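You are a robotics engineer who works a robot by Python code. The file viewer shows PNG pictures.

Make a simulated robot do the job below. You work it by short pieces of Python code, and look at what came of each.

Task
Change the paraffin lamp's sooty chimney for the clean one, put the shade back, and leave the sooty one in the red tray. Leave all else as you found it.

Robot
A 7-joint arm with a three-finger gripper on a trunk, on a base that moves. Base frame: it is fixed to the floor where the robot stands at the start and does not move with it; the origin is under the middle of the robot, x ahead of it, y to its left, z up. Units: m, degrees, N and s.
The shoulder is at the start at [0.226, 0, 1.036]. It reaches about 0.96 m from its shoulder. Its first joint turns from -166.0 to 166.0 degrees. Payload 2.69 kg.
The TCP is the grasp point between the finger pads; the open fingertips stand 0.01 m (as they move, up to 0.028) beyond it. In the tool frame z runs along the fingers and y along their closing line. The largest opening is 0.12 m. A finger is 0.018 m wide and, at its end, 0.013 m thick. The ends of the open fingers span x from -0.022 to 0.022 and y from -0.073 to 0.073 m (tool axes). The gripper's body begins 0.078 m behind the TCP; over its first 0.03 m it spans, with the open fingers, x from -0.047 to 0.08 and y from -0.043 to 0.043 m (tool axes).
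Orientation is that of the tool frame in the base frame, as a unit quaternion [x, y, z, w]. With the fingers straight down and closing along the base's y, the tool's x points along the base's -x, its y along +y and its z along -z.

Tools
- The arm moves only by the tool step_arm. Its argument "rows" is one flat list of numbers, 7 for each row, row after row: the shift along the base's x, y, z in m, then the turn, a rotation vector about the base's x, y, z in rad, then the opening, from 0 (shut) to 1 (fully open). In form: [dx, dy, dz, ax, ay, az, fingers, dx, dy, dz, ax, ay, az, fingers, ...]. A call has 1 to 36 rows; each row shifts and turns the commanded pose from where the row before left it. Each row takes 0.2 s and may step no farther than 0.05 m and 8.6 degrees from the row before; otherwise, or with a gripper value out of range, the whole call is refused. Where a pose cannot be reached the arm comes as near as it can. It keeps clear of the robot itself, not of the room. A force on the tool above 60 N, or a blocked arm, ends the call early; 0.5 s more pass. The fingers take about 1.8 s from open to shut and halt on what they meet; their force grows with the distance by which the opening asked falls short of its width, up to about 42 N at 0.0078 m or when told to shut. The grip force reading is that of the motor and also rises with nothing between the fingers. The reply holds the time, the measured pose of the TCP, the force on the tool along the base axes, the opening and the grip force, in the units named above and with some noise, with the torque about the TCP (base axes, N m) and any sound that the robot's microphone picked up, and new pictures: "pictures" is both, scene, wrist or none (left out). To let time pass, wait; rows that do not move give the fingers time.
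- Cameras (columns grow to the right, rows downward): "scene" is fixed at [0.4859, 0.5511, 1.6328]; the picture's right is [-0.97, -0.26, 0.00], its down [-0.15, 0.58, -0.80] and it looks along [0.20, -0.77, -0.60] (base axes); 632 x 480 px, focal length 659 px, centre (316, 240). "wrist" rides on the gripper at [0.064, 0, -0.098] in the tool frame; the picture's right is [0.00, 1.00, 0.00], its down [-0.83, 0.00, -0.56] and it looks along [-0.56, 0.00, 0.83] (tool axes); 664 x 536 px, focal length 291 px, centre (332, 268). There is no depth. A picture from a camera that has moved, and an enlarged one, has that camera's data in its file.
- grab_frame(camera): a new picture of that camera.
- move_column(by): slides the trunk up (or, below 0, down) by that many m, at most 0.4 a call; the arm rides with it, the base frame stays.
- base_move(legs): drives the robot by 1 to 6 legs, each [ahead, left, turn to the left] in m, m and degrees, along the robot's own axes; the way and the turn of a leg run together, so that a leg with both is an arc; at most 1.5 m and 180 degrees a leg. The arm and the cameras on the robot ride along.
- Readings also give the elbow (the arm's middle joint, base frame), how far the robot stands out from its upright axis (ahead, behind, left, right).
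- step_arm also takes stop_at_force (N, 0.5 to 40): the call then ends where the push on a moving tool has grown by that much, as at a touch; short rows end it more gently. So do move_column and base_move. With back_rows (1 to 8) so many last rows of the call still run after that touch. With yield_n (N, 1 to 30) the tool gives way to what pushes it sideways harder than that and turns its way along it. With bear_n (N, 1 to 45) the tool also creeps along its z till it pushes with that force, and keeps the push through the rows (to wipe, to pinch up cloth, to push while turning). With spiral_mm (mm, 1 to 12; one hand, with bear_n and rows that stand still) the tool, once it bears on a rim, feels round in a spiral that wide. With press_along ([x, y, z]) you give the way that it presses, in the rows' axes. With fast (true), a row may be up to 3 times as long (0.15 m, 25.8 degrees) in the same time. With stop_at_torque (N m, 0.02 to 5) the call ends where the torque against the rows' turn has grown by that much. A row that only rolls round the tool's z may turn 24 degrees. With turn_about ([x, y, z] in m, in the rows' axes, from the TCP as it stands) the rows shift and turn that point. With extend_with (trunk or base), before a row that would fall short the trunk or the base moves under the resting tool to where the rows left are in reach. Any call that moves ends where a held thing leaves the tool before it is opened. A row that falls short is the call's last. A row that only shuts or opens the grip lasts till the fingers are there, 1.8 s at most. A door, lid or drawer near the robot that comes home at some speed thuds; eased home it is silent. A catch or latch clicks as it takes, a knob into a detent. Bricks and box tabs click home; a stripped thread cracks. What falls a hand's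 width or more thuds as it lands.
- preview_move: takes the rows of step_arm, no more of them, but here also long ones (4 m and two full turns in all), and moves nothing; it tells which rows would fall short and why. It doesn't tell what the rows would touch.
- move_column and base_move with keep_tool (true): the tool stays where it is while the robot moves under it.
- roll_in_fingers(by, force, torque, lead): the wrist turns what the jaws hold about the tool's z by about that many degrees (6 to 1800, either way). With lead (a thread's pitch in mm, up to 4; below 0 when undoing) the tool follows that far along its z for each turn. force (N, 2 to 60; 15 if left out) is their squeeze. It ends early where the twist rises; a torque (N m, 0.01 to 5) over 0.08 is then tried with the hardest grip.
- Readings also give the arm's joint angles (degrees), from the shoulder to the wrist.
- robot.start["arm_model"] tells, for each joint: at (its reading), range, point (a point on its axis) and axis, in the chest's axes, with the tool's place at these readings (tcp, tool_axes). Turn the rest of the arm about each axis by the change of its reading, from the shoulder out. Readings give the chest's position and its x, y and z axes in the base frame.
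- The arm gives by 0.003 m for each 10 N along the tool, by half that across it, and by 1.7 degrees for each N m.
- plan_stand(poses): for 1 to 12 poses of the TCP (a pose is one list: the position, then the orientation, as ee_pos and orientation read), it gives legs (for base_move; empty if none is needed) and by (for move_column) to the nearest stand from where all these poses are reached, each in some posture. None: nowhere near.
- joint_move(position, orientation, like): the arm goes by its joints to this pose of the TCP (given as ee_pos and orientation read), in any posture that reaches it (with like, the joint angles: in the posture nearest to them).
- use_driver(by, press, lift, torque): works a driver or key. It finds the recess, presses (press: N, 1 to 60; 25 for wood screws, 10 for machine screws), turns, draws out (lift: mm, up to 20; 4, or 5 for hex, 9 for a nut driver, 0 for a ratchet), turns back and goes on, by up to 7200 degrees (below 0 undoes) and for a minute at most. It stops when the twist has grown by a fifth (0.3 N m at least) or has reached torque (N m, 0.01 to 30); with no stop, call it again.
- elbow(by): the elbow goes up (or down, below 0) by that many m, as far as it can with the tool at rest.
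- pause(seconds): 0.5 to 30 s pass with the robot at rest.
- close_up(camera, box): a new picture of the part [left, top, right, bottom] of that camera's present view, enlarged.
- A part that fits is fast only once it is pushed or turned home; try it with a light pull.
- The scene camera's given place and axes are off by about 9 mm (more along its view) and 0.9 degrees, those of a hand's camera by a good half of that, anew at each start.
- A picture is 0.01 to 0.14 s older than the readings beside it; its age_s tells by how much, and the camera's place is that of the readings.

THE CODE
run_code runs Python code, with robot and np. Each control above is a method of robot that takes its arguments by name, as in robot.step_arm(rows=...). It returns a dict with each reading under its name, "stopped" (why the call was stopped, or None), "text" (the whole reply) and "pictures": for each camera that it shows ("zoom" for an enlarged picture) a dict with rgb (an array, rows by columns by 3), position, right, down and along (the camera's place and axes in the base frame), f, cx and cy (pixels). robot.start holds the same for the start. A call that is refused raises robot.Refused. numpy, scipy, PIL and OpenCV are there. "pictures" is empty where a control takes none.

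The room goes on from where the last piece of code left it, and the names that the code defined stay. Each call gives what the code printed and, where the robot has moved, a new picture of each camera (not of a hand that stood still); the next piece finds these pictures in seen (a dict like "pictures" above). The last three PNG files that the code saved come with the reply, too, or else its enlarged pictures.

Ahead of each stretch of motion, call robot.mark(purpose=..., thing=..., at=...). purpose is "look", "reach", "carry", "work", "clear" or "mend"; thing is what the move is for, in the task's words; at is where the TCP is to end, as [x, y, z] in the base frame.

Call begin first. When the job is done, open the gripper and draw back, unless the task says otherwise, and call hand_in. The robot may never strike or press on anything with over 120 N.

Request:
begin()

```text
The code runs in /workdir/runs/start0.
time: 0.0
ee_pos: [0.4333, 0.2388, 1.1502]
orientation: [0.001, 1.0, -0.001, 0.0]
wrist_force: [-0.4, 0.5, 0.0]
torque: [-0.03, -0.02, 0.0]
grip_width: 0.12
grip_force: 0.1
joint angles: [18.0, 117.5, -49.0, 110.1, -46.6, 112.8, -68.3]
elbow: [0.5282, -0.0683, 1.2223]
trunk travel left (down, up): [-0.613, 0.0]
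robot x, y, heading: [0.0012, -0.0007, -0.0]
stands out: [0.604, 0.306, 0.321, 0.306]
chest position: [0.1255, 0.0003, 1.0354]
chest axes: [[1.0, 0.0, 0.0], [0.0, 1.0, 0.0], [0.0, 0.0, 1.0]]
at 0 s; pictures: scene, wrist
```

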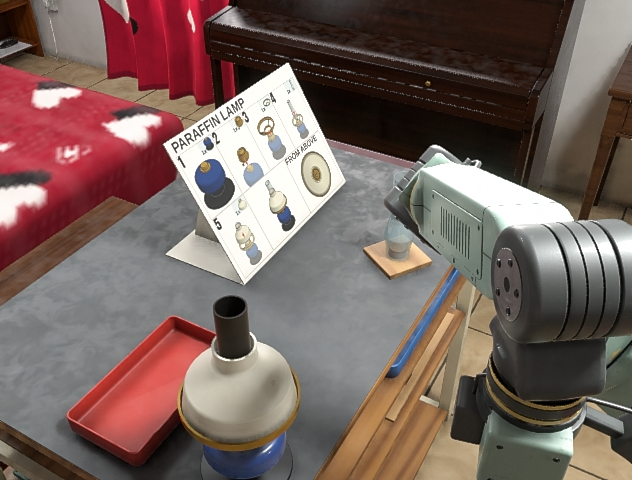

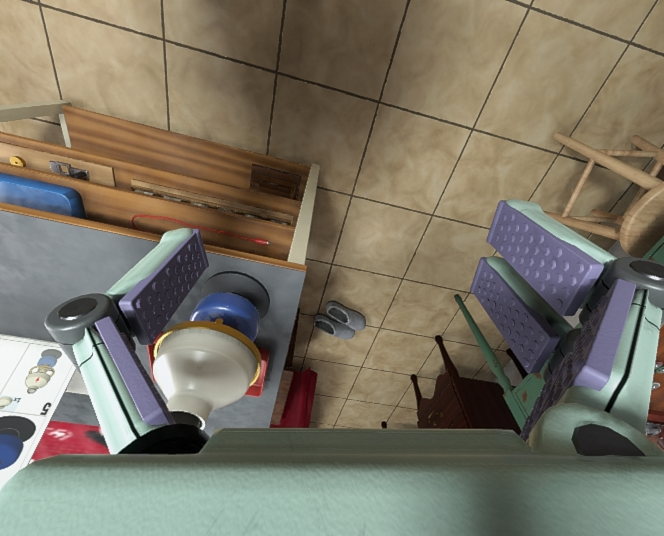

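```python
print(robot.start.keys())
for k,v in robot.start.items():
    if k not in('pictures',): print(k, v)
for c,p in robot.start['pictures'].items():
    print(c,{k:v for k,v in p.items() if k!='rgb'})
from PIL import Image
def sv(p,n): Image.fromarray(np.asarray(p['rgb']).astype('uint8')).save(n)
z1=robot.close_up(camera='scene',box=[150,50,360,290])['pictures']['zoom']; sv(z1,'a.png')
z2=robot.close_up(camera='scene',box=[140,280,350,480])['pictures']['zoom']; sv(z2,'b.png')
z3=robot.close_up(camera='scene',box=[340,170,460,290])['pictures']['zoom']; sv(z3,'c.png')
for p in (z1,z2,z3): print({k:v for k,v in p.items() if k!='rgb'},p['rgb'].shape)
```

```text
dict_keys(['stopped', 'text', 'time', 'ee_pos', 'orientation', 'wrist_force', 'torque', 'grip_width', 'grip_force', 'joint angles', 'elbow', 'trunk travel left (down, up)', 'robot x, y, heading', 'stands out', 'chest position', 'chest axes', 'pictures', 'arm_model'])
stopped None
text time: 0.0
ee_pos: [0.4333, 0.2388, 1.1502]
orientation: [0.001, 1.0, -0.001, 0.0]
wrist_force: [-0.4, 0.5, 0.0]
torque: [-0.03, -0.02, 0.0]
grip_width: 0.12
grip_force: 0.1
joint angles: [18.0, 117.5, -49.0, 110.1, -46.6, 112.8, -68.3]
elbow: [0.5282, -0.0683, 1.2223]
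trunk travel left (down, up): [-0.613, 0.0]
robot x, y, heading: [0.0012, -0.0007, -0.0]
stands out: [0.604, 0.306, 0.321, 0.306]
chest position: [0.1255, 0.0003, 1.0354]
chest axes: [[1.0, 0.0, 0.0], [0.0, 1.0, 0.0], [0.0, 0.0, 1.0]]
time 0.0
ee_pos [0.4333, 0.2388, 1.1502]
orientation [0.001, 1.0, -0.001, 0.0]
wrist_force [-0.4, 0.5, 0.0]
torque [-0.03, -0.02, 0.0]
grip_width 0.12
grip_force 0.1
joint angles [18.0, 117.5, -49.0, 110.1, -46.6, 112.8, -68.3]
elbow [0.5282, -0.0683, 1.2223]
trunk travel left (down, up) [-0.613, 0.0]
robot x, y, heading [0.0012, -0.0007, -0.0]
stands out [0.604, 0.306, 0.321, 0.306]
chest position [0.1255, 0.0003, 1.0354]
chest axes [[1.0, 0.0, 0.0], [0.0, 1.0, 0.0], [0.0, 0.0, 1.0]]
arm_model {'at': [18.02, 117.52, -49.02, 110.09, -46.6, 112.83, -68.28], 'range': [[-164.0, 164.0], [-66.0, 124.0], [-147.0, 147.0], [2.0, 147.0], [-164.0, 164.0], [-115.0, 115.0], [-172.0, 172.0]], 'point': [[0.1, 0.0, 0.1], [0.1, 0.0, 0.0], [0.1911, -0.0296, 0.0499], [0.4017, -0.0701, 0.1869], [0.3897, 0.0293, 0.2539], [0.3062, 0.239, 0.3487], [0.3062, 0.239, 0.2787]], 'axis': [[0.0, 0.0, -1.0], [-0.3093, -0.951, 0.0], [0.8434, -0.2743, 0.4621], [-0.5345, -0.5157, 0.6695], [-0.3411, 0.8565, 0.3875], [-0.9291, -0.3698, -0.0004], [0.0006, -0.0004, -1.0]], 'slides': [False, False, False, False, False, False, False], 'tcp': [0.3063, 0.2389, 0.1133], 'tool_axes': [[-1.0, 0.0004, -0.0006], [0.0004, 1.0, -0.0004], [0.0006, -0.0004, -1.0]]}
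scene {'position': array([0.4859, 0.5511, 1.6328]), 'right': array([-0.9666, -0.2561,  0.    ]), 'down': array([-0.1548,  0.5843, -0.7966]), 'along': array([ 0.204 , -0.7701, -0.6045]), 'f': 659.4, 'cx': 316.0, 'cy': 240.0, 'age_s': 0.027}
wrist {'position': array([0.3673, 0.2395, 1.2492]), 'right': array([-0.0044,  1.    , -0.001 ]), 'down': array([0.8309, 0.0042, 0.5564]), 'along': array([ 0.5564,  0.0016, -0.8309]), 'f': 291.4, 'cx': 332.0, 'cy': 268.0, 'age_s': 0.054}
{'position': array([0.4859, 0.5511, 1.6328]), 'right': array([-0.9666, -0.2561,  0.    ]), 'down': array([-0.1548,  0.5843, -0.7966]), 'along': array([ 0.204 , -0.7701, -0.6045]), 'f': 1318.8, 'cx': 438.0, 'cy': 380.0, 'age_s': 0.027} (480, 632, 3)
{'position': array([0.4859, 0.5511, 1.6328]), 'right': array([-0.9666, -0.2561,  0.    ]), 'down': array([-0.1548,  0.5843, -0.7966]), 'along': array([ 0.204 , -0.7701, -0.6045]), 'f': 1582.5, 'cx': 486.4, 'cy': -96.0, 'age_s': 0.027} (480, 632, 3)
{'position': array([0.4859, 0.5511, 1.6328]), 'right': array([-0.9666, -0.2561,  0.    ]), 'down': array([-0.1548,  0.5843, -0.7966]), 'along': array([ 0.204 , -0.7701, -0.6045]), 'f': 2637.6, 'cx': -20.0, 'cy': 280.0, 'age_s': 0.027} (480, 632, 3)
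at 0 s; pictures: a.png, b.png, c.png
```

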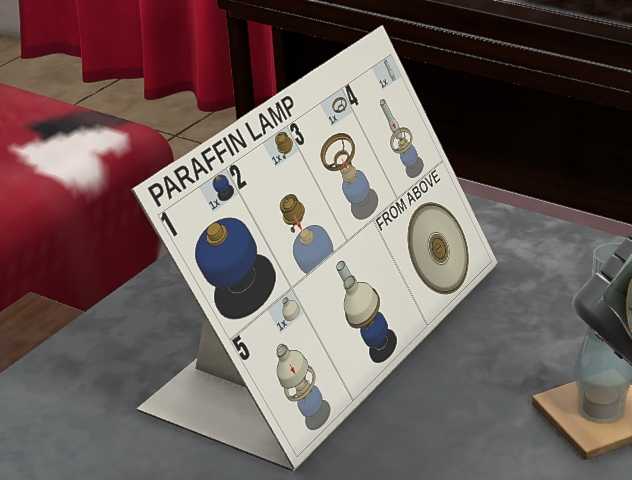

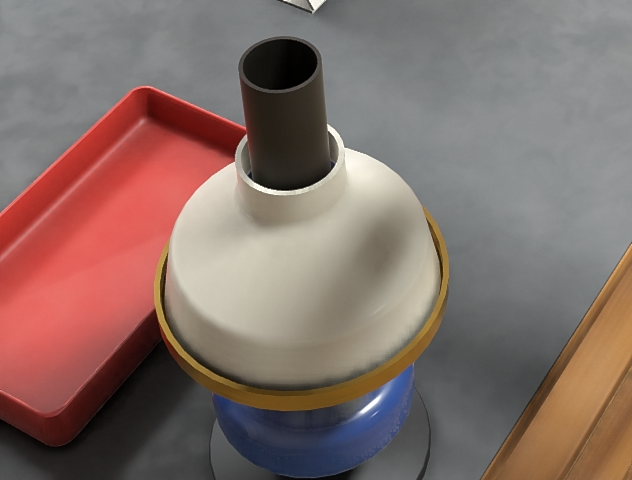

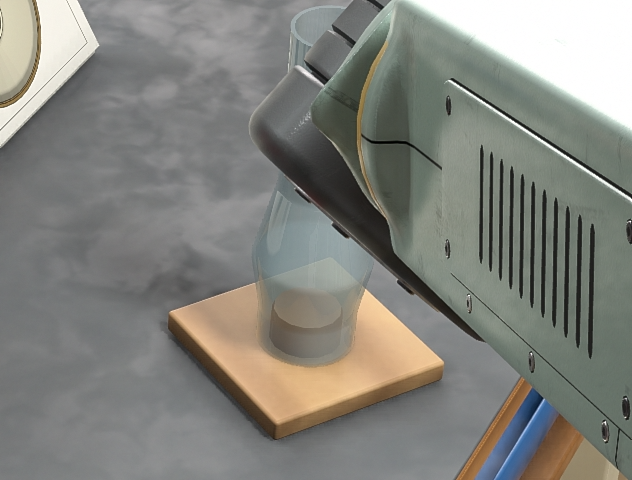

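```python
z1=robot.close_up(camera='scene',box=[235,65,345,175])['pictures']['zoom']; sv(z1,'a.png')
z2=robot.close_up(camera='scene',box=[205,140,345,280])['pictures']['zoom']; sv(z2,'b.png')
z3=robot.close_up(camera='wrist',box=[110,255,320,445])['pictures']['zoom']; sv(z3,'c.png')
for p in (z1,z2,z3): print({k:v for k,v in p.items() if k!='rgb'},p['rgb'].shape)
```

```text
{'position': array([0.4859, 0.5511, 1.6328]), 'right': array([-0.9666, -0.2561,  0.    ]), 'down': array([-0.1548,  0.5843, -0.7966]), 'along': array([ 0.204 , -0.7701, -0.6045]), 'f': 2877.4, 'cx': 429.5, 'cy': 763.6, 'age_s': 0.027} (480, 632, 3)
{'position': array([0.4859, 0.5511, 1.6328]), 'right': array([-0.9666, -0.2561,  0.    ]), 'down': array([-0.1548,  0.5843, -0.7966]), 'along': array([ 0.204 , -0.7701, -0.6045]), 'f': 2260.8, 'cx': 456.6, 'cy': 342.9, 'age_s': 0.027} (480, 632, 3)
{'position': array([0.3673, 0.2395, 1.2492]), 'right': array([-0.0044,  1.    , -0.001 ]), 'down': array([0.8309, 0.0042, 0.5564]), 'along': array([ 0.5564,  0.0016, -0.8309]), 'f': 822.1, 'cx': 662.1, 'cy': 36.7, 'age_s': 0.054} (536, 664, 3)
at 0 s; pictures: a.png, b.png, c.png
```

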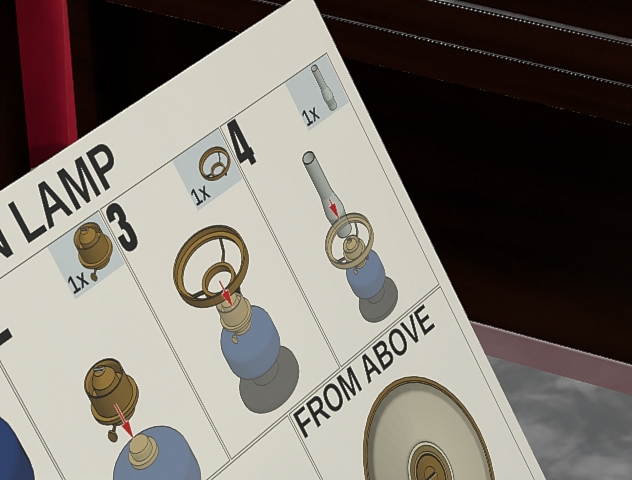

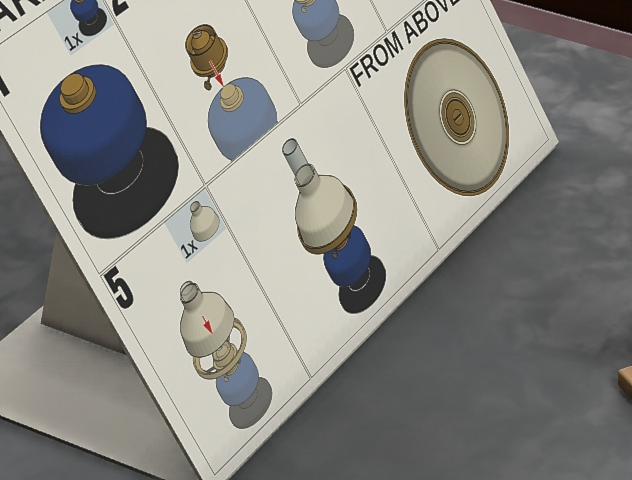

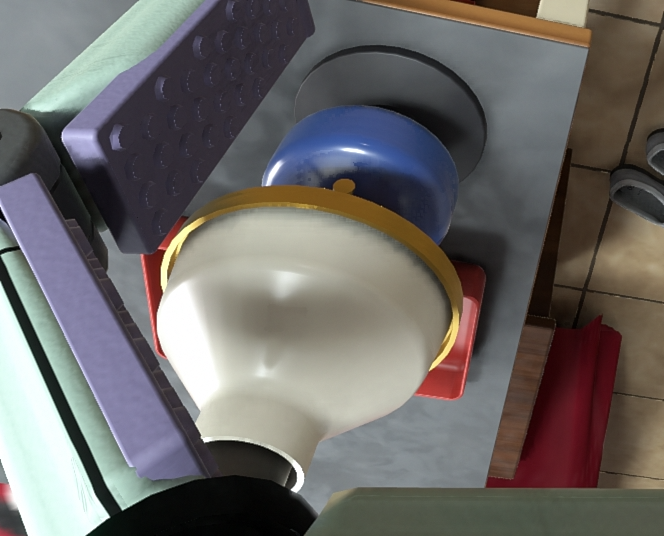

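```python
import cv2
from scipy.spatial.transform import Rotation as Rot
from scipy.optimize import least_squares
def ray(p,u,v):
    d=p['along']+p['right']*(u-p['cx'])/p['f']+p['down']*(v-p['cy'])/p['f']
    return np.array(p['position']),d/np.linalg.norm(d)
def proj(p,X):
    X=np.atleast_2d(X)-p['position']
    z=X@p['along']
    return np.c_[p['cx']+p['f']*(X@p['right'])/z,p['cy']+p['f']*(X@p['down'])/z]
def onz(p,u,v,z):
    o,d=ray(p,u,v); return o+d*(z-o[2])/d[2]
def tri(*obs):
    A=np.zeros((3,3));b=np.zeros(3);rs=[]
    for p,u,v in obs:
        o,d=ray(p,u,v);M=np.eye(3)-np.outer(d,d);A+=M;b+=M@o;rs.append((o,M))
    X=np.linalg.solve(A,b)
    return X,[float(np.linalg.norm(M@(X-o))) for o,M in rs]
def zoom(cam,box,n=None):
    p=robot.close_up(camera=cam,box=box)['pictures']['zoom']
    if n: sv(p,n)
    return p
S0=robot.start['pictures']['scene'];W0=robot.start['pictures']['wrist']
Wl=z3
Sl=zoom('scene',[140,280,350,480])
Sn=zoom('scene',[180,290,290,380],'a.png')
St=zoom('scene',[50,305,230,475],'b.png')
Wn=zoom('wrist',[150,370,230,440],'c.png')
```

```text
at 0 s; pictures: a.png, b.png, c.png
```

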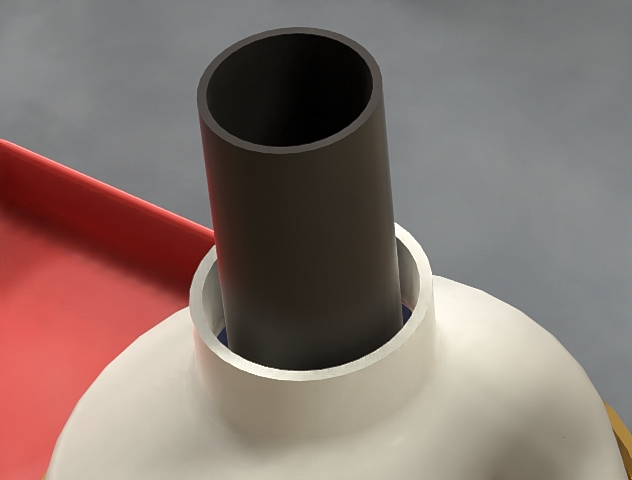

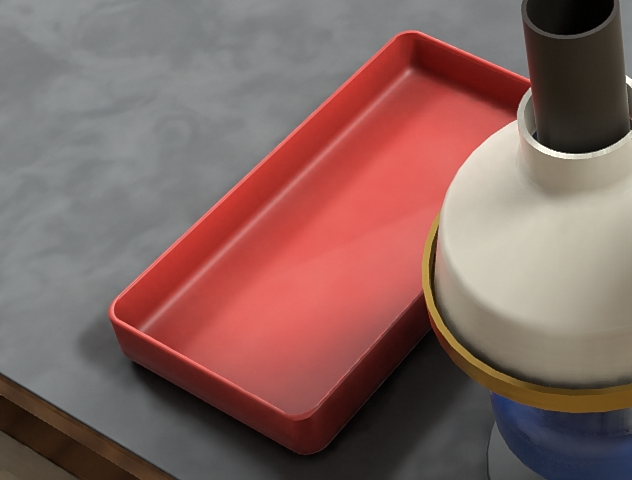

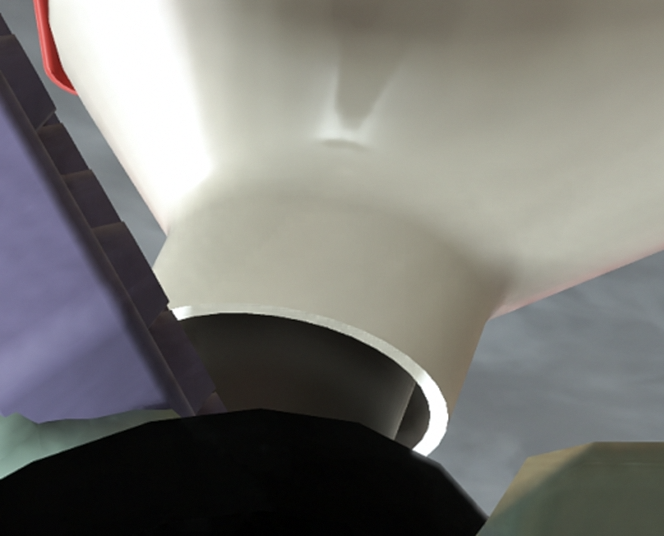

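```python
def circ_res(p,pts,c,r):
    out=[]
    for u,v in pts:
        X=onz(p,u,v,c[2]); out.append(np.hypot(*(X[:2]-c[:2]))-r)
    return np.array(out)
def fitc(obs,x0):
    f=lambda x:np.concatenate([circ_res(p,pts,x[:3],x[3]) for p,pts in obs])
    s=least_squares(f,x0);return s.x.round(4),np.abs(s.fun).max().round(4)
def fitz(p,pts,z):
    P=np.array([onz(p,u,v,z) for u,v in pts]);c=P.mean(0)
    s=least_squares(lambda x:np.hypot(P[:,0]-x[0],P[:,1]-x[1])-x[2],[c[0],c[1],.03]);return s.x.round(4),np.abs(s.fun).max().round(4)
nS=[(190,297),(197,331),(230,364),(270,378),(300,381),(350,374),(400,345),(427,310),(433,285),(425,253),(398,224),(213,246),(196,272)]
nW=[(172,308),(230,304),(290,310),(350,326),(400,352),(435,382),(448,412),(442,440),(428,455)]
print(fitc([(Sn,nS),(Wn,nW)],[.65,.1,1.1,.03]))
cS=[(197,98),(215,57),(250,35),(298,27),(345,37),(375,60),(383,85),(370,117),(330,145),(280,154),(235,146),(205,122)]
for z in np.arange(1.05,1.22,.02): print(round(z,3),fitz(Sn,cS,z),fitz(Sn,nS,z))
bW=[(295,100),(310,68),(340,51),(380,45),(420,53),(455,73),(480,103),(487,135),(480,162),(465,180)]
bS=[(210,440),(209,455),(212,475),(214,425),(420,395),(429,420),(431,445),(425,475)]
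print('base',fitc([(Sl,bS),(Wl,bW)],[.65,.1,.8,.07]))
print('tray',tri((St,305,421),(Wl,484,267)),tri((St,110,314),(Wl,463,399)),tri((St,408,31),(Wl,160,358)))
```

```text
(array([0.7201, 0.0507, 1.0598, 0.0287]), np.float64(0.0079))
1.05 (array([ 0.7533, -0.0253,  0.0224]), np.float64(0.0003)) (array([0.7248, 0.0359, 0.0275]), np.float64(0.0003))
1.07 (array([ 0.7441, -0.0055,  0.0217]), np.float64(0.0003)) (array([0.7166, 0.0536, 0.0265]), np.float64(0.0003))
1.09 (array([0.7349, 0.0143, 0.0209]), np.float64(0.0003)) (array([0.7084, 0.0712, 0.0256]), np.float64(0.0003))
1.11 (array([0.7258, 0.034 , 0.0201]), np.float64(0.0003)) (array([0.7002, 0.0889, 0.0247]), np.float64(0.0003))
1.13 (array([0.7166, 0.0538, 0.0193]), np.float64(0.0003)) (array([0.692 , 0.1066, 0.0237]), np.float64(0.0002))
1.15 (array([0.7074, 0.0736, 0.0186]), np.float64(0.0003)) (array([0.6838, 0.1243, 0.0228]), np.float64(0.0002))
1.17 (array([0.6982, 0.0934, 0.0178]), np.float64(0.0003)) (array([0.6756, 0.142 , 0.0218]), np.float64(0.0002))
1.19 (array([0.6891, 0.1132, 0.017 ]), np.float64(0.0003)) (array([0.6674, 0.1596, 0.0209]), np.float64(0.0002))
1.21 (array([0.6799, 0.1329, 0.0163]), np.float64(0.0002)) (array([0.6592, 0.1773, 0.0199]), np.float64(0.0002))
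base (array([0.7122, 0.0646, 0.8401, 0.0634]), np.float64(0.0039))
tray (array([0.86206214, 0.09634368, 0.83830003]), [0.013800308487932662, 0.013800308487932797]) (array([0.97364018, 0.07731565, 0.87035922]), [0.007554271001260934, 0.007554271001260788]) (array([ 0.91522725, -0.14325373,  0.87418147]), [0.007828361376405798, 0.007828361376405583])
at 0 s; pictures: none, as the robot has not moved
```

```python
Sc=zoom('scene',[340,170,460,290])
for z in (0.83,0.84,0.85):
    print(z,'board',[onz(Sc,u,v,z+0.012).round(3) for u,v in [(168,313),(276,423),(444,363),(330,257)]])
    print('   tray',[onz(St,u,v,z+0.03).round(3) for u,v in [(305,421),(110,314),(408,31)]])
    print('   card',[onz(S0,u,v,z).round(3) for u,v in [(166,254),(244,284),(346,182)]])
    print('   edge',[onz(S0,u,v,z).round(3) for u,v in [(315,479),(385,375),(452,267),(0,420),(80,479)]])
b=onz(Sc,306,338,0.852);print(b)
for z in (1.0,1.02,1.04,1.06): print(z,onz(Sc,327,28,z))
p0=np.array(robot.start['ee_pos'])
def pv(pts,start=None):
    cur=np.array(start if start is not None else p0);rows=[]
    for q in pts:
        rows+=list(np.array(q[:3])-cur)+[0,0,np.radians(q[3]) if len(q)>3 else 0,1];cur=np.array(q[:3])
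    return robot.preview_move(rows=[float(x) for x in rows])
r=pv([(.715,.055,1.2),(.715,.055,1.06),(.715,.055,1.25),(.68,-.2,1.2),(.68,-.2,.93),(.68,-.2,1.17),(.715,.055,1.17),(.715,.055,1.11),(.715,.055,1.21),(.88,-.02,1.2),(.88,-.02,1.02),(.88,-.02,1.1),(.59,-.45,1.1),(.59,-.45,1.02),(.59,-.45,1.2),(.715,.055,1.2)])
print(r['text'])
```

```text
0.83 board [array([ 0.657, -0.454,  0.842]), array([ 0.592, -0.386,  0.842]), array([ 0.522, -0.45 ,  0.842]), array([ 0.588, -0.52 ,  0.842])]
   tray [array([0.86 , 0.094, 0.86 ]), array([0.985, 0.062, 0.86 ]), array([ 0.926, -0.167,  0.86 ])]
   card [array([ 1.029, -0.352,  0.83 ]), array([ 0.851, -0.307,  0.83 ]), array([ 0.747, -0.7  ,  0.83 ])]
   edge [array([0.62, 0.05, 0.83]), array([ 0.56 , -0.157,  0.83 ]), array([ 0.484, -0.456,  0.83 ]), array([1.096, 0.075, 0.83 ]), array([0.93 , 0.132, 0.83 ])]
0.84 board [array([ 0.655, -0.441,  0.852]), array([ 0.591, -0.374,  0.852]), array([ 0.522, -0.437,  0.852]), array([ 0.587, -0.506,  0.852])]
   tray [array([0.855, 0.1  , 0.87 ]), array([0.978, 0.068, 0.87 ]), array([ 0.92 , -0.158,  0.87 ])]
   card [array([ 1.022, -0.341,  0.84 ]), array([ 0.847, -0.297,  0.84 ]), array([ 0.743, -0.685,  0.84 ])]
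   edge [array([0.618, 0.056, 0.84 ]), array([ 0.559, -0.148,  0.84 ]), array([ 0.484, -0.443,  0.84 ]), array([1.089, 0.081, 0.84 ]), array([0.924, 0.137, 0.84 ])]
0.85 board [array([ 0.653, -0.429,  0.862]), array([ 0.59 , -0.362,  0.862]), array([ 0.522, -0.424,  0.862]), array([ 0.585, -0.493,  0.862])]
   tray [array([0.85 , 0.106, 0.88 ]), array([0.972, 0.075, 0.88 ]), array([ 0.914, -0.149,  0.88 ])]
   card [array([ 1.016, -0.33 ,  0.85 ]), array([ 0.842, -0.286,  0.85 ]), array([ 0.74 , -0.669,  0.85 ])]
   edge [array([0.617, 0.062, 0.85 ]), array([ 0.558, -0.14 ,  0.85 ]), array([ 0.484, -0.431,  0.85 ]), array([1.081, 0.086, 0.85 ]), array([0.919, 0.142, 0.85 ])]
[ 0.5877363 -0.4391893  0.852    ]
1.0 [ 0.59562963 -0.47837431  1.        ]
1.02 [ 0.59216156 -0.44583719  1.02      ]
1.04 [ 0.5886935  -0.41330008  1.04      ]
1.06 [ 0.58522543 -0.38076296  1.06      ]
would fall short: row 1, 3, 4, 9, 10, 11, 13, 14, 15, 16 (row 1: joint 2, 6 at its end (1 is at the shoulder); short by 0.061 m and 0.0 degrees; no clear posture reaches the last pose from here; it does with the base 0.2 m ahead and 0.0 to the left; it does with the tool turned by [-15.0, 0.0, 0.0] degrees about the base axes; with extend_with the robot looks for a place from which the rows are in reach)
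at 0 s; pictures: scene, wrist, 012_zoom.png
```

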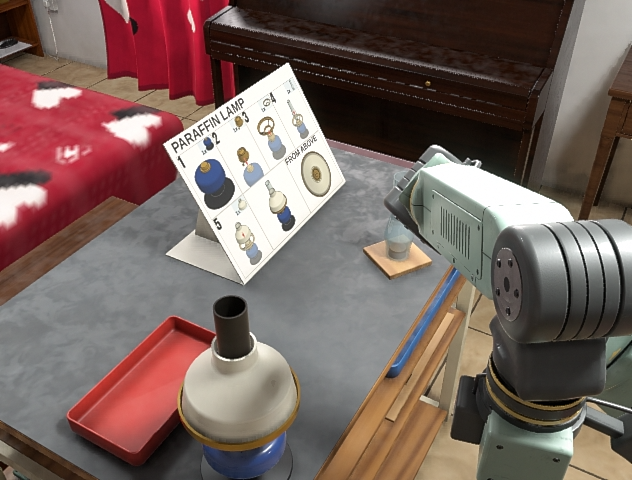

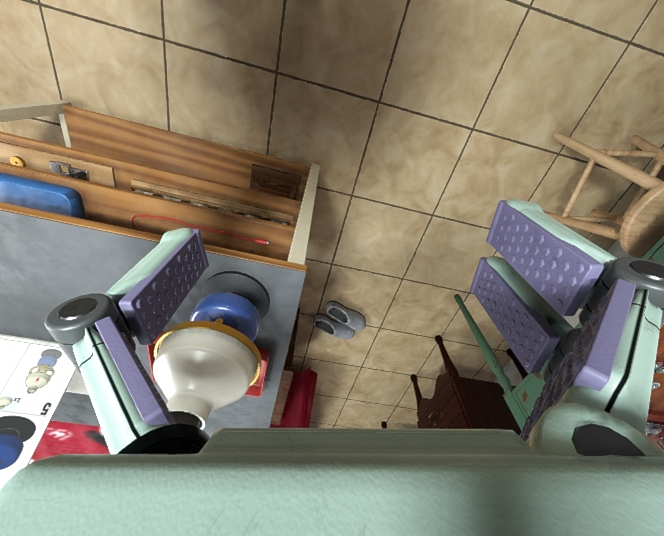

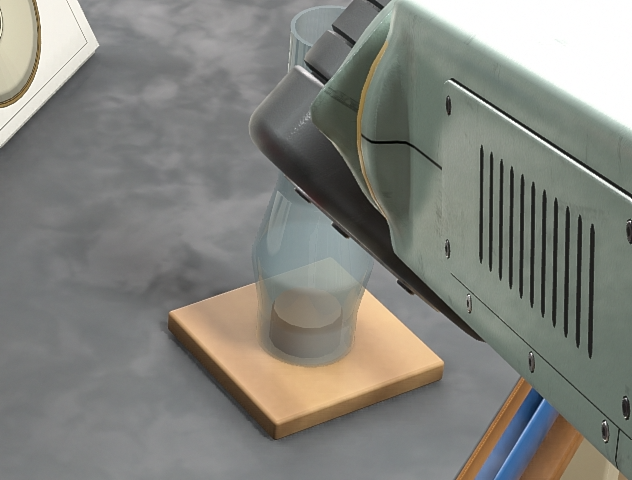

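```python
AM=robot.start['arm_model'];CH=np.array(robot.start['chest position'])
def fk(q):
    R=np.eye(3);t=np.zeros(3);pts=[]
    for i in range(7):
        a=np.array(AM['axis'][i]);a=a/np.linalg.norm(a);p=np.array(AM['point'][i])
        pts.append(R@p+t+CH)
        Ri=Rot.from_rotvec(a*np.radians(q[i]-AM['at'][i])).as_matrix()
        t=R@(p-Ri@p)+t;R=R@Ri
    return R@np.array(AM['tcp'])+t+CH,R@np.array(AM['tool_axes']).T,np.array(pts)
lo,hi=np.array(AM['range']).T
def ik(P,R,q0,w=1e-4):
    def f(q):
        p,r,_=fk(q);return np.r_[p-P,0.3*Rot.from_matrix(r@R.T).as_rotvec(),w*np.radians(q-q0)]
    s=least_squares(f,np.clip(q0,lo+1,hi-1),bounds=(lo,hi));return s.x,np.linalg.norm(s.fun[:6])
def ori(tilt,yaw):
    t=np.radians(tilt)
    R=np.array([[np.cos(t),0,np.sin(t)],[0,-1,0],[np.sin(t),0,-np.cos(t)]]).T
    return Rot.from_euler('z',yaw,degrees=True).as_matrix()@R
np.set_printoptions(suppress=True,precision=4,linewidth=160)
q0=np.array(AM['at'])
for yaw in (0,20,40,60):
  for j7 in (100,-160):
    q=q0.copy();q[6]=j7
    print('yaw',yaw,j7)
    for P in [(.715,.055,1.18),(.715,.055,1.07),(.715,.055,1.27),(.68,-.19,1.25),(.68,-.19,.94),(.88,-.02,1.02),(.59,-.44,1.02)]:
        q,e=ik(np.array(P),ori(34,yaw+np.degrees(np.arctan2(P[1],P[0]-.226))-6),q)
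        print('  ',P,q.round(0),round(e,4),fk(q)[2][3].round(2))
```

```text
yaw 0 100
   (0.715, 0.055, 1.18) [ 50. 112. -52. 105. -87. 102.  59.] 0.0 [ 0.45 -0.23  1.19]
   (0.715, 0.055, 1.07) [ 53. 104. -60. 119. -95.  96.  66.] 0.0 [ 0.46 -0.26  1.14]
   (0.715, 0.055, 1.27) [ 46. 120. -48.  89. -85. 108.  52.] 0.0 [ 0.45 -0.2   1.24]
   (0.68, -0.19, 1.25) [ 71. 114. -45.  93. -92. 113.  54.] 0.0 [ 0.35 -0.29  1.2 ]
   (0.68, -0.19, 0.94) [  82.   86.  -71.  129. -114.   97.   68.] 0.0 [ 0.31 -0.35  1.02]
   (0.88, -0.02, 1.02) [  45.   96.  -70.   91. -110.   90.   51.] 0.0 [ 0.5  -0.23  1.09]
   (0.59, -0.44, 1.02) [  99.   88.  -61.  109. -114.  102.   57.] 0.0 [ 0.2  -0.36  1.04]
yaw 0 -160
   (0.715, 0.055, 1.18) [  10.  124.  -98.  147. -106.  115. -172.] 0.4363 [ 0.53 -0.02  1.23]
   (0.715, 0.055, 1.07) [   6.  124. -147.  147. -157.   98. -172.] 0.3601 [ 0.54 -0.01  1.21]
   (0.715, 0.055, 1.27) [  21.  124.  -60.  147.  -81.  115. -172.] 0.4806 [ 0.51 -0.07  1.25]
   (0.68, -0.19, 1.25) [  48.  124.  -65.  147.  -84.  115. -172.] 0.471 [ 0.44 -0.2   1.25]
   (0.68, -0.19, 0.94) [  42.  124. -147.  147. -164.   84. -172.] 0.2778 [ 0.47 -0.2   1.21]
   (0.88, -0.02, 1.02) [  26.  124. -147.   48. -164.  -62. -172.] 0.2746 [ 0.52 -0.12  1.21]
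   (0.59, -0.44, 1.02) [  76.  124. -147.   44. -164.  -74. -172.] 0.3075 [ 0.32 -0.3   1.21]
yaw 20 100
   (0.715, 0.055, 1.18) [ 50. 105. -47. 104. -85. 100.  39.] 0.0 [ 0.46 -0.25  1.15]
   (0.715, 0.055, 1.07) [ 54.  94. -55. 118. -93.  94.  43.] 0.0 [ 0.46 -0.27  1.08]
   (0.715, 0.055, 1.27) [ 46. 115. -43.  89. -82. 106.  33.] 0.0 [ 0.46 -0.21  1.21]
   (0.68, -0.19, 1.25) [ 72. 109. -41.  92. -87. 109.  35.] 0.0 [ 0.35 -0.31  1.18]
   (0.68, -0.19, 0.94) [  86.   78.  -67.  128. -110.   91.   43.] 0.0 [ 0.28 -0.35  0.98]
   (0.88, -0.02, 1.02) [  48.   92.  -65.   90. -105.   85.   28.] 0.0 [ 0.49 -0.24  1.06]
   (0.59, -0.44, 1.02) [ 100.   82.  -55.  108. -110.   99.   34.] 0.0 [ 0.19 -0.36  1.  ]
yaw 20 -160
   (0.715, 0.055, 1.18) [   3.  124. -147.  147. -164.  106. -172.] 0.4678 [0.54 0.   1.21]
   (0.715, 0.055, 1.07) [   5.  124. -147.  147. -164.   96. -172.] 0.3968 [ 0.54 -0.01  1.21]
   (0.715, 0.055, 1.27) [   2.  124. -147.  147. -164.  114. -172.] 0.53 [0.54 0.01 1.21]
   (0.68, -0.19, 1.25) [  31.  124. -147.  147. -164.  113. -172.] 0.5159 [ 0.51 -0.15  1.21]
   (0.68, -0.19, 0.94) [  36.  124. -147.  147. -164.   85. -172.] 0.3252 [ 0.49 -0.17  1.21]
   (0.88, -0.02, 1.02) [  23.  124. -147.   38. -164.  -76. -172.] 0.2904 [ 0.52 -0.1   1.21]
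   (0.59, -0.44, 1.02) [  71.  124. -147.   33. -164.  -89. -172.] 0.315 [ 0.34 -0.29  1.21]
yaw 40 100
   (0.715, 0.055, 1.18) [ 50. 101. -45. 100. -78.  98.  17.] 0.0 [ 0.47 -0.25  1.13]
   (0.715, 0.055, 1.07) [ 55.  90. -53. 114. -86.  92.  19.] 0.0 [ 0.45 -0.28  1.06]
   (0.715, 0.055, 1.27) [ 46. 112. -42.  84. -75. 104.  13.] 0.0 [ 0.47 -0.22  1.19]
   (0.68, -0.19, 1.25) [ 72. 106. -38.  88. -81. 108.  16.] 0.0 [ 0.35 -0.31  1.16]
   (0.68, -0.19, 0.94) [  87.   72.  -62.  123. -102.   91.   17.] 0.0 [ 0.28 -0.34  0.94]
   (0.88, -0.02, 1.02) [ 47.  88. -60.  85. -98.  86.   3.] 0.0 [ 0.49 -0.24  1.04]
   (0.59, -0.44, 1.02) [  99.   77.  -49.  103. -104.   99.   10.] 0.0 [ 0.2  -0.36  0.97]
yaw 40 -160
   (0.715, 0.055, 1.18) [-57. 121.  60. 100.  89. 111. -85.] 0.0 [0.41 0.24 1.23]
   (0.715, 0.055, 1.07) [-59. 113.  67. 114.  94. 105. -94.] 0.0 [0.42 0.26 1.19]
   (0.715, 0.055, 1.27) [-54. 124.  55.  88.  90. 115. -77.] 0.0194 [0.42 0.22 1.25]
   (0.68, -0.19, 1.25) [-25. 124.  56.  90.  89. 115. -79.] 0.0083 [0.5  0.1  1.25]
   (0.68, -0.19, 0.94) [ -30.  101.   80.  123.  108.  101. -102.] 0.0 [0.55 0.15 1.11]
   (0.88, -0.02, 1.02) [-35. 105.  80.  85. 109.  97. -80.] 0.0 [0.53 0.17 1.14]
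   (0.59, -0.44, 1.02) [  4. 109.  78. 103. 103.  98. -90.] 0.0 [ 0.56 -0.06  1.16]
yaw 60 100
   (0.715, 0.055, 1.18) [ 43.  95. -39.  93. -77. 107.  -2.] 0.0 [ 0.5  -0.23  1.09]
   (0.715, 0.055, 1.07) [ 48.  82. -45. 107. -83. 101.  -2.] 0.0 [ 0.48 -0.25  1.01]
   (0.715, 0.055, 1.27) [ 39. 107. -36.  77. -74. 111.  -5.] 0.0 [ 0.5  -0.2   1.17]
   (0.68, -0.19, 1.25) [ 67. 102. -33.  81. -78. 113.  -3.] 0.0 [ 0.38 -0.31  1.14]
   (0.68, -0.19, 0.94) [ 82.  64. -53. 116. -96.  99.  -7.] 0.0 [ 0.3  -0.33  0.9 ]
   (0.88, -0.02, 1.02) [ 43.  84. -52.  75. -93.  93. -22.] 0.0 [ 0.51 -0.22  1.02]
   (0.59, -0.44, 1.02) [  90.   70.  -35.   95. -104.  110.  -14.] 0.0 [ 0.25 -0.35  0.94]
yaw 60 -160
   (0.715, 0.055, 1.18) [ -53.  124.   67.   95.   87.  115. -102.] 0.015 [0.43 0.21 1.25]
   (0.715, 0.055, 1.07) [ -53.  117.   74.  107.   91.  111. -112.] 0.0 [0.44 0.23 1.21]
   (0.715, 0.055, 1.27) [-54. 124.  59.  89.  91. 115. -94.] 0.0641 [0.42 0.22 1.25]
   (0.68, -0.19, 1.25) [-25. 124.  61.  90.  90. 115. -96.] 0.0531 [0.5  0.09 1.25]
   (0.68, -0.19, 0.94) [ -23.  106.   84.  116.  102.  107. -121.] 0.0 [0.56 0.1  1.14]
   (0.88, -0.02, 1.02) [-27. 108.  85.  75. 108. 104. -95.] 0.0 [0.55 0.12 1.15]
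   (0.59, -0.44, 1.02) [  11.  112.   83.   95.   99.  106. -107.] 0.0 [ 0.54 -0.1   1.18]
at 0 s; pictures: none, as the robot has not moved
```

```python
from scipy.spatial.transform import Slerp
class C: pass
cmd=C(); cmd.p=np.array(robot.start['ee_pos']); cmd.R=Rot.from_quat(robot.start['orientation']).as_matrix(); cmd.g=1.0
LOG=[]
def rows_from(poses,p=None,R=None):
    p=cmd.p.copy() if p is None else p;R=cmd.R.copy() if R is None else R;rows=[]
    for P,Q,g in poses:
        d=np.array(P)-p;rv=Rot.from_matrix(Q@R.T).as_rotvec()
        assert np.linalg.norm(d)<=0.0499 and np.degrees(np.linalg.norm(rv))<=8.55,(d,np.degrees(np.linalg.norm(rv)))
        rows+=[float(x) for x in (*d,*rv,g)];p=np.array(P);R=Q
    return rows
def show(r):
    print({k:r.get(k) for k in ('stopped','time','ee_pos','orientation','wrist_force','torque','grip_width','grip_force','joint angles','elbow')})
    for l in r['text'].split('\n'):
        if l.split(':')[0] not in ('time','ee_pos','orientation','wrist_force','torque','grip_width','grip_force','joint angles','elbow','stands out','chest axes','trunk travel left (down, up)'): print('  |',l)
def run(poses,**kw):
    r=robot.step_arm(rows=rows_from(poses),**kw)
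    if r['stopped']:
        cmd.p=np.array(r['ee_pos']);cmd.R=Rot.from_quat(r['orientation']).as_matrix();cmd.g=poses[-1][2]
    else:
        cmd.p=np.array(poses[-1][0],float);cmd.R=poses[-1][1];cmd.g=poses[-1][2]
    LOG.append(r);show(r)
    print('  err',np.array(r['ee_pos'])-cmd.p,np.degrees(Rot.from_matrix(Rot.from_quat(r['orientation']).as_matrix()@cmd.R.T).as_rotvec()).round(2))
    return r
def ease(n,k=2):
    w=np.minimum(1,np.minimum(np.arange(1,n+1),np.arange(n,0,-1))/(k+1));return np.cumsum(w)/w.sum()
def path(wps,R=None,g=None,step=0.035,rad=0.04,n=None,rspan=(0,1),gspan=(0,1),p=None,R0=None):
    pts=[cmd.p.copy() if p is None else np.array(p,float)]+[np.array(w,float) for w in wps];R0=cmd.R if R0 is None else R0
    R=R0 if R is None else R;g=cmd.g if g is None else g
    rads=rad if hasattr(rad,'__len__') else [rad]*len(pts)
    dense=[pts[0]]
    for i in range(1,len(pts)-1):
        a,b,c=pts[i-1:i+2];la,lc=np.linalg.norm(a-b),np.linalg.norm(c-b);rr=min(rads[i-1],la/2,lc/2)
        A=b+(a-b)/la*rr;B=b+(c-b)/lc*rr
        dense+=[(1-t)**2*A+2*t*(1-t)*b+t*t*B for t in np.linspace(0,1,12)]
    dense=np.array(dense+[pts[-1]]);s=np.r_[0,np.cumsum(np.linalg.norm(np.diff(dense,axis=0),axis=1))]
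    rv=Rot.from_matrix(R@R0.T).as_rotvec();ang=np.degrees(np.linalg.norm(rv))/(rspan[1]-rspan[0])
    n=n or int(np.ceil(max(s[-1]/step,ang/7.5)))+2
    out=[]
    for t in ease(n):
        P=np.array([np.interp(t*s[-1],s,dense[:,k]) for k in range(3)])
        tr=np.clip((t-rspan[0])/(rspan[1]-rspan[0]),0,1);tg=np.clip((t-gspan[0])/(gspan[1]-gspan[0]),0,1)
        out.append((P,Rot.from_rotvec(rv*tr).as_matrix()@R0,cmd.g+(g-cmd.g)*tg))
    return out
TILT=35;YAW=12
RL=ori(TILT,YAW)
P1=np.array([0.625,0.095,1.195])
poses=[]
for t in ease(24):
    az=35+(YAW-35)*t;tt=TILT*min(1,1.5*t)
    roll=(180+(YAW-180)*t)-az
    R=ori(tt,az)@Rot.from_euler('z',-roll,degrees=True).as_matrix()
    poses.append((cmd.p+(P1-cmd.p)*t,R,1-0.3*t))
print(robot.preview_move(rows=rows_from(poses))['text'])
# pad corners in the tool frame
Rt=cmd.R
for u,v,y in [(197,230,-.06),(208,265,-.06),(152,345,-.06),(133,302,-.06),(500,200,.06),(487,240,.06),(571,315,.06),(591,265,.06),(481,257,.06),(471,290,.06),(535,373,.06),(549,335,.06)]:
    o,d=ray(W0,u,v);o=Rt.T@(o-cmd.p);d=Rt.T@d;print((o+d*(y-o[1])/d[1]))
```

```text
every row is in reach
[ 0.0067 -0.06    0.0198]
[-0.0129 -0.06    0.021 ]
[-0.0109 -0.06   -0.0315]
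[ 0.0074 -0.06   -0.0307]
[ 0.0291  0.06   -0.0003]
[ 0.0133  0.06   -0.0006]
[ 0.0165  0.06   -0.0455]
[ 0.0298  0.06   -0.0432]
[ 0.0056  0.06   -0.0005]
[-0.0103  0.06   -0.0014]
[-0.0062  0.06   -0.0456]
[ 0.007   0.06   -0.0432]
at 0 s; pictures: scene, wrist
```

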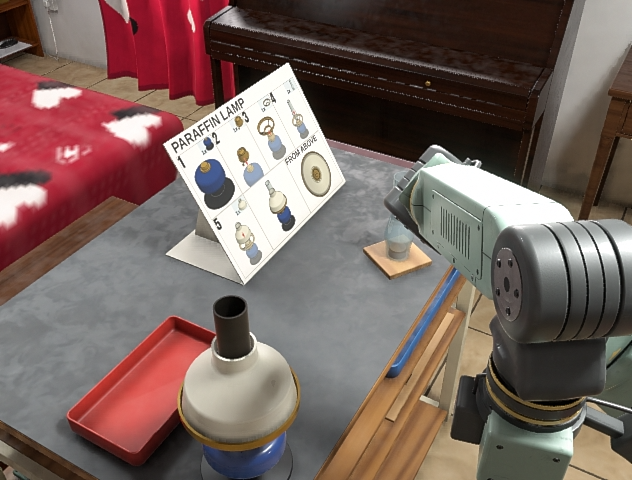

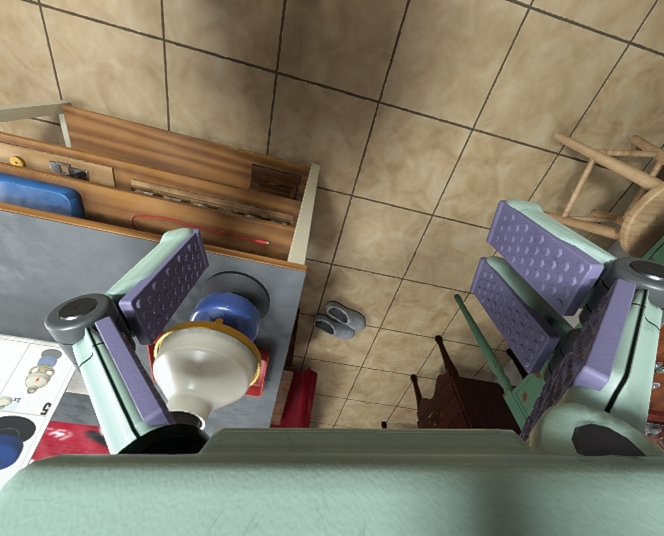

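```python
robot.mark(purpose='reach',thing='shade',at=[0.71,0.055,1.065])
r1=run(poses,pictures='both');W1=r1['pictures']['wrist'];S1=r1['pictures']['scene']
print({k:v for k,v in W1.items() if k!='rgb'})
```

```text
{'stopped': None, 'time': 5.3, 'ee_pos': [0.6236, 0.0962, 1.1927], 'orientation': [0.948, 0.101, 0.299, -0.03], 'wrist_force': [-0.6, 0.2, 0.9], 'torque': [-0.04, 0.01, 0.03], 'grip_width': 0.0841, 'grip_force': 0.0, 'joint angles': [57.1, 117.2, -43.8, 115.4, -74.4, 96.8, 59.5], 'elbow': [0.4143, -0.2484, 1.2213]}
  | joints allow a turn about the tool's z of: [110.0, -230.0]
  | robot x, y, heading: [0.0012, -0.0007, -0.0]
  | chest position: [0.1256, 0.0002, 1.0357]
  err [-0.0014  0.0012 -0.0023] [-0.2  -0.03  0.1 ]
{'position': array([0.62  , 0.0964, 1.3105]), 'right': array([ 0.2154, -0.9765,  0.004 ]), 'down': array([-0.9763, -0.2153, -0.0213]), 'along': array([ 0.0215,  0.0006, -0.9997]), 'f': 291.4, 'cx': 332.0, 'cy': 268.0, 'age_s': 0.034}
at 5 s; pictures: scene, wrist
```

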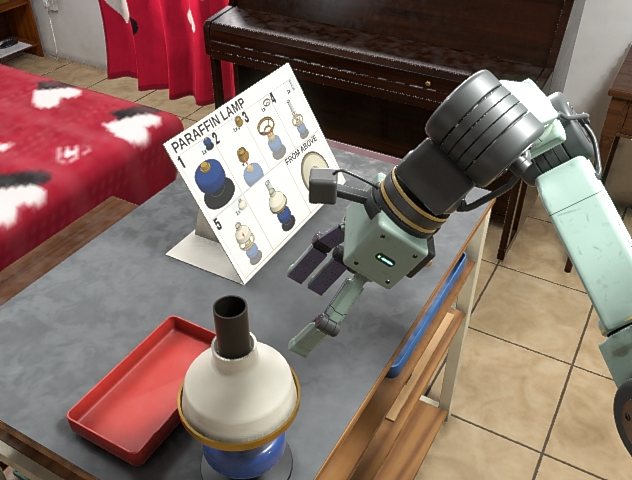

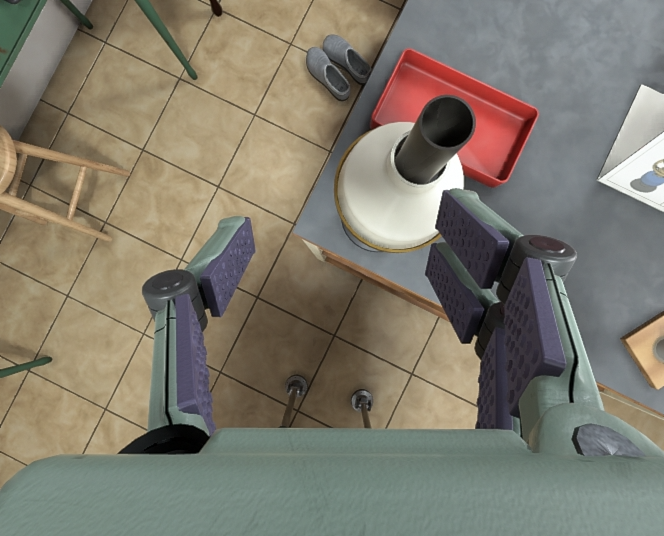

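```python
W1l=zoom('wrist',[320,85,490,260],'a.png')
S1g=zoom('scene',[250,160,450,370],'b.png')
W1t=zoom('wrist',[360,35,560,200],'c.png')
print(W1l['position'],W1t['position'],W1l['along'],W1t['along'])
```

```text
[0.62   0.0964 1.3105] [0.62   0.0964 1.3105] [ 0.0215  0.0006 -0.9997] [ 0.0215  0.0006 -0.9997]
at 5 s; pictures: a.png, b.png, c.png
```

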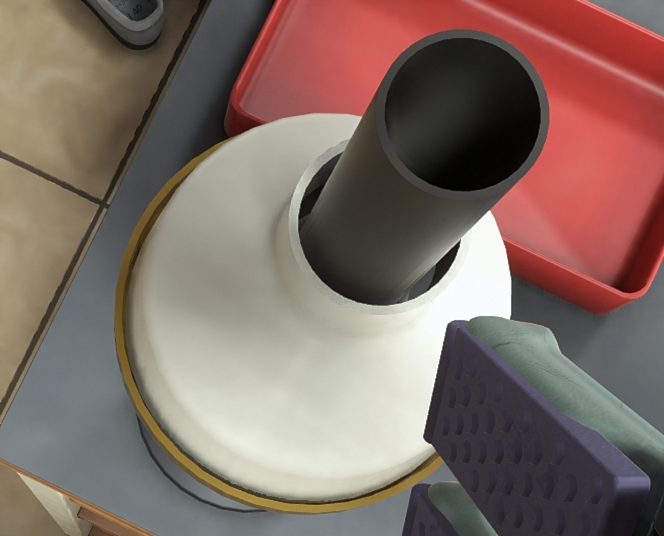

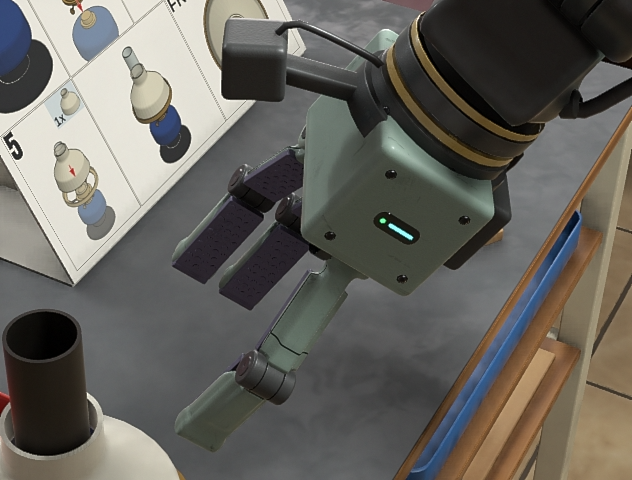

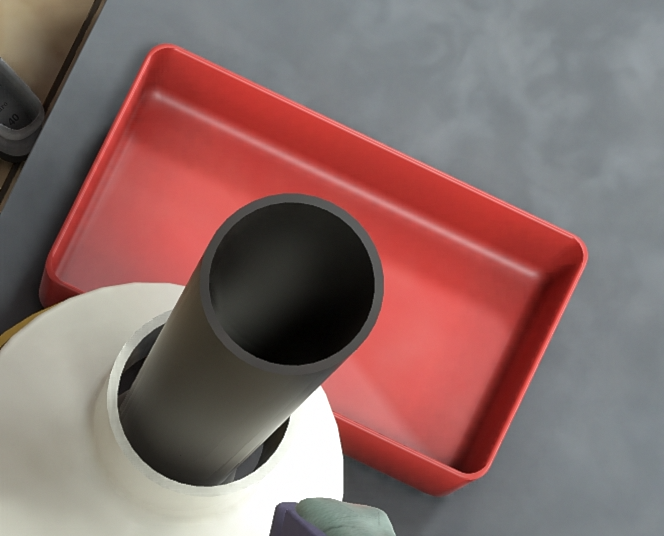

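```python
from scipy.ndimage import map_coordinates,gaussian_filter
def snap(p,pts,w=3.0):
    im=gaussian_filter(np.asarray(p['rgb']).astype(float),(0.8,0.8,0));P=np.array(pts,float)
    A=np.c_[2*P,np.ones(len(P))];c=np.linalg.lstsq(A,(P**2).sum(1),rcond=None)[0][:2];out=[]
    for q in P:
        n=(q-c)/np.linalg.norm(q-c);s=np.arange(-w,w+.01,.25);L=q+s[:,None]*n
        v=np.stack([map_coordinates(im[...,k],[L[:,1],L[:,0]],order=3) for k in range(3)],1)
        g=np.linalg.norm(np.gradient(v,axis=0),axis=1);out.append(L[np.argmax(g)]+0.5)
    return np.array(out)
def corr(p,x):
    M=np.c_[p['right'],p['down'],p['along']];M2=M@Rot.from_rotvec(x[3:6]).as_matrix()
    q=dict(p);q['position']=p['position']+M@x[:3];q['right'],q['down'],q['along']=M2.T;return q
def cres(p,pts,c,r):
    pts=np.asarray(pts,float)
    d=p['along']+np.outer((pts[:,0]-p['cx'])/p['f'],p['right'])+np.outer((pts[:,1]-p['cy'])/p['f'],p['down'])
    X=p['position']+d*((c[2]-p['position'][2])/d[:,2])[:,None]
    return np.hypot(X[:,0]-c[0],X[:,1]-c[1])-r
c1=[(377,110),(384,75),(410,45),(460,29),(505,40),(537,72),(549,115),(540,155),(510,187),(468,199),(420,187),(388,155)]
n1=[(345,141),(318,157),(298,183),(289,220),(297,260),(322,294),(350,309),(380,314),(415,307),(445,286),(463,260)]
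r1_=[(215,146),(180,171),(145,212),(122,262),(114,315),(121,368),(145,422),(190,472),(250,504),(315,514),(380,503),(430,475)]
rS=[(154,295),(156,270),(162,250),(449,265),(447,245),(438,222)]
CIR={'top':[('s',Sn,snap(Sn,cS)),('w',W1l,snap(W1l,c1))],
     'neck':[('s',Sn,snap(Sn,nS)),('w',Wn,snap(Wn,nW)),('w',W1l,snap(W1l,n1))],
     'base':[('s',Sl,snap(Sl,bS)),('w',Wl,snap(Wl,bW)),('w',W1l,np.array([(138,425),(147,452),(170,484),(205,505),(245,513)]))]}
PTS={'trayA':[('s',St,304,420),('w',Wl,484,267),('w',W1t,48,272)],
     'trayB':[('s',St,110,314),('w',Wl,463,398),('w',W1t,158,46)],
     'trayC':[('s',St,408,31),('w',Wl,160,357),('w',W1t,586,243)],
     'cardA':[('s',S0,166,254),('w',W1,642,84)],
     'cardB':[('s',S0,244,285),('w',W1,598,180)],
     'tcorner':[('w',W0,306,267),('w',W1,292,233)]}
X0={'top':[.715,.055,1.125,.0195],'neck':[.715,.055,1.06,.027],'base':[.715,.055,.84,.063]}
# finger points: (camera, picture, reading, u, v, tool x, side, key of the tip's z)
def TP(r): return np.array(r['ee_pos']),Rot.from_quat(r['orientation']).as_matrix()
FP=[('s',S1g,r1,172,264,.022,1,'a'),('s',S1g,r1,200,284,.004,1,'a'),('s',S1g,r1,219,291,-.004,1,'a'),('s',S1g,r1,250,310,-.022,1,'a'),
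    ('w',W1,r1,443,192,.022,1,'a'),('w',W1,r1,435,227,.004,1,'a'),('w',W1,r1,431,246,-.004,1,'a'),('w',W1,r1,425,274,-.022,1,'a'),
    ('w',W1,r1,251,219,.009,-1,'a'),('w',W1,r1,256,250,-.009,-1,'a'),
    ('w',W0,robot.start,199,230,.009,-1,'o'),('w',W0,robot.start,208,265,-.009,-1,'o'),('w',W0,robot.start,499,201,.022,1,'o'),('w',W0,robot.start,486,240,.004,1,'o'),('w',W0,robot.start,480,258,-.004,1,'o'),('w',W0,robot.start,470,290,-.022,1,'o')]
AXIAL=[('top','neck',.002),('neck','base',.002)]
def bundle(verbose=True):
    ck=list(CIR);pk=list(PTS);tk=sorted({f[7] for f in FP})
    x0=np.r_[np.zeros(12),np.concatenate([X0[k] for k in ck]),np.concatenate([tri(*[o[1:] for o in PTS[k]])[0] for k in pk]),[.02]*len(tk)]
    def un(x):
        c={k:x[12+4*i:16+4*i] for i,k in enumerate(ck)};b=12+4*len(ck)
        P={k:x[b+3*i:b+3*i+3] for i,k in enumerate(pk)};T=dict(zip(tk,x[b+3*len(pk):]))
        return {'w':x[:6],'s':x[6:12]},c,P,T
    def f(x,dbg=False):
        K,c,P,T=un(x);o={'prior':np.r_[x[:3]/.004,x[3:6]/.007,x[6:9]/.008,x[9:12]/.012,(T['o']-.01)/.001]}
        for k in ck:
            for j,(t,p,pts) in enumerate(CIR[k]):
                o[k+str(j)]=cres(corr(p,K[t]),pts,c[k][:3],c[k][3])/(.0005+.002*np.linalg.norm(c[k][:3]-p['position']))*np.sqrt(min(1,10/len(pts)))
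        for k in pk:
            o[k]=np.concatenate([(proj(corr(p,K[t]),P[k])[0]-(u,v))/p['f']/.004 for t,p,u,v in PTS[k]])
        e=[]
        for t,p,r,u,v,tx,sd,key in FP:
            pp,RR=TP(r);e.append((proj(corr(p,K[t]),pp+RR@[tx,sd*r['grip_width']/2,T[key]])[0]-(u,v))/p['f']/(.007 if t=='w' else .002))
        o['fing']=np.concatenate(e)
        o['ax']=np.concatenate([(c[a][:2]-c[b][:2])/s for a,b,s in AXIAL])
        return o if dbg else np.concatenate(list(o.values()))
    s=least_squares(f,x0,loss='soft_l1',x_scale=.01);K,c,P,T=un(s.x)
    if verbose:
        for k in K: print(k,K[k][:3],np.degrees(K[k][3:]).round(2))
        for d in (c,P,T):
            for k in d: print(k,np.round(d[k],4))
        print({k:round(float(np.abs(v).max()),1) for k,v in f(s.x,True).items()})
    return K,c,P,T
K,CC,PP,TT=bundle()
for z in (.96,.97,.98,.99): print(z,fitz(corr(W1l,K['w']),snap(W1l,r1_),z))
```

```text
w [-0.0048  0.0027  0.0015] [ 0.33 -0.24  0.12]
s [-0.0063  0.0008  0.001 ] [-0.27 -0.69 -0.38]
top [0.7373 0.0449 1.1099 0.0197]
neck [0.7373 0.0451 1.049  0.0271]
base [0.7373 0.0454 0.8055 0.0661]
trayA [0.8979 0.0889 0.8048]
trayB [1.0107 0.0614 0.8356]
trayC [ 0.9526 -0.1708  0.8401]
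cardA [ 1.0587 -0.3563  0.8092]
cardB [ 0.8813 -0.3213  0.7995]
tcorner [0.6757 0.1859 0.7861]
a 0.0222
o 0.0101
{'prior': 1.2, 'top0': 0.3, 'top1': 0.3, 'neck0': 0.3, 'neck1': 0.2, 'neck2': 0.3, 'base0': 0.5, 'base1': 1.1, 'base2': 0.7, 'trayA': 3.4, 'trayB': 1.0, 'trayC': 0.4, 'cardA': 0.0, 'cardB': 0.1, 'tcorner': 1.0, 'fing': 1.7, 'ax': 0.2}
0.96 (array([0.7368, 0.045 , 0.0778]), np.float64(0.0007))
0.97 (array([0.7334, 0.0466, 0.0756]), np.float64(0.0006))
0.98 (array([0.7299, 0.0482, 0.0734]), np.float64(0.0006))
0.99 (array([0.7265, 0.0498, 0.0711]), np.float64(0.0006))
at 5 s; pictures: none, as the robot has not moved
```

```python
AX=CC['neck'][:2].copy()
def tcp_for(xy,z,R,zt): 
    q=np.r_[xy,0]-R[:,2]*zt;q[2]=z;return q
robot.mark(purpose='reach',thing='shade',at=[float(x) for x in tcp_for(AX,1.057,RL,.019)])
r2=run(path([tcp_for(AX,1.165,RL,.019)],step=.03),pictures='both');W2=r2['pictures']['wrist'];S2=r2['pictures']['scene']
W2l=zoom('wrist',[240,170,440,350],'a.png')
W2c=zoom('wrist',[290,200,390,300],'b.png')
S2g=zoom('scene',[150,190,330,400],'c.png')
```

```text
{'stopped': None, 'time': 7.0, 'ee_pos': [0.7252, 0.043, 1.1636], 'orientation': [0.948, 0.101, 0.299, -0.031], 'wrist_force': [-0.3, 0.4, -0.3], 'torque': [-0.04, 0.02, -0.02], 'grip_width': 0.0841, 'grip_force': 0.2, 'joint angles': [56.5, 110.6, -53.7, 106.7, -83.8, 92.3, 45.8], 'elbow': [0.4318, -0.2605, 1.1833]}
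  | joints allow a turn about the tool's z of: [130.0, -210.0]
  | robot x, y, heading: [0.0012, -0.0007, -0.0]
  | chest position: [0.1257, -0.001, 1.0365]
  err [-0.0015  0.0002 -0.0014] [-0.09 -0.02  0.13]
at 7 s; pictures: scene, wrist, a.png, b.png, c.png
```

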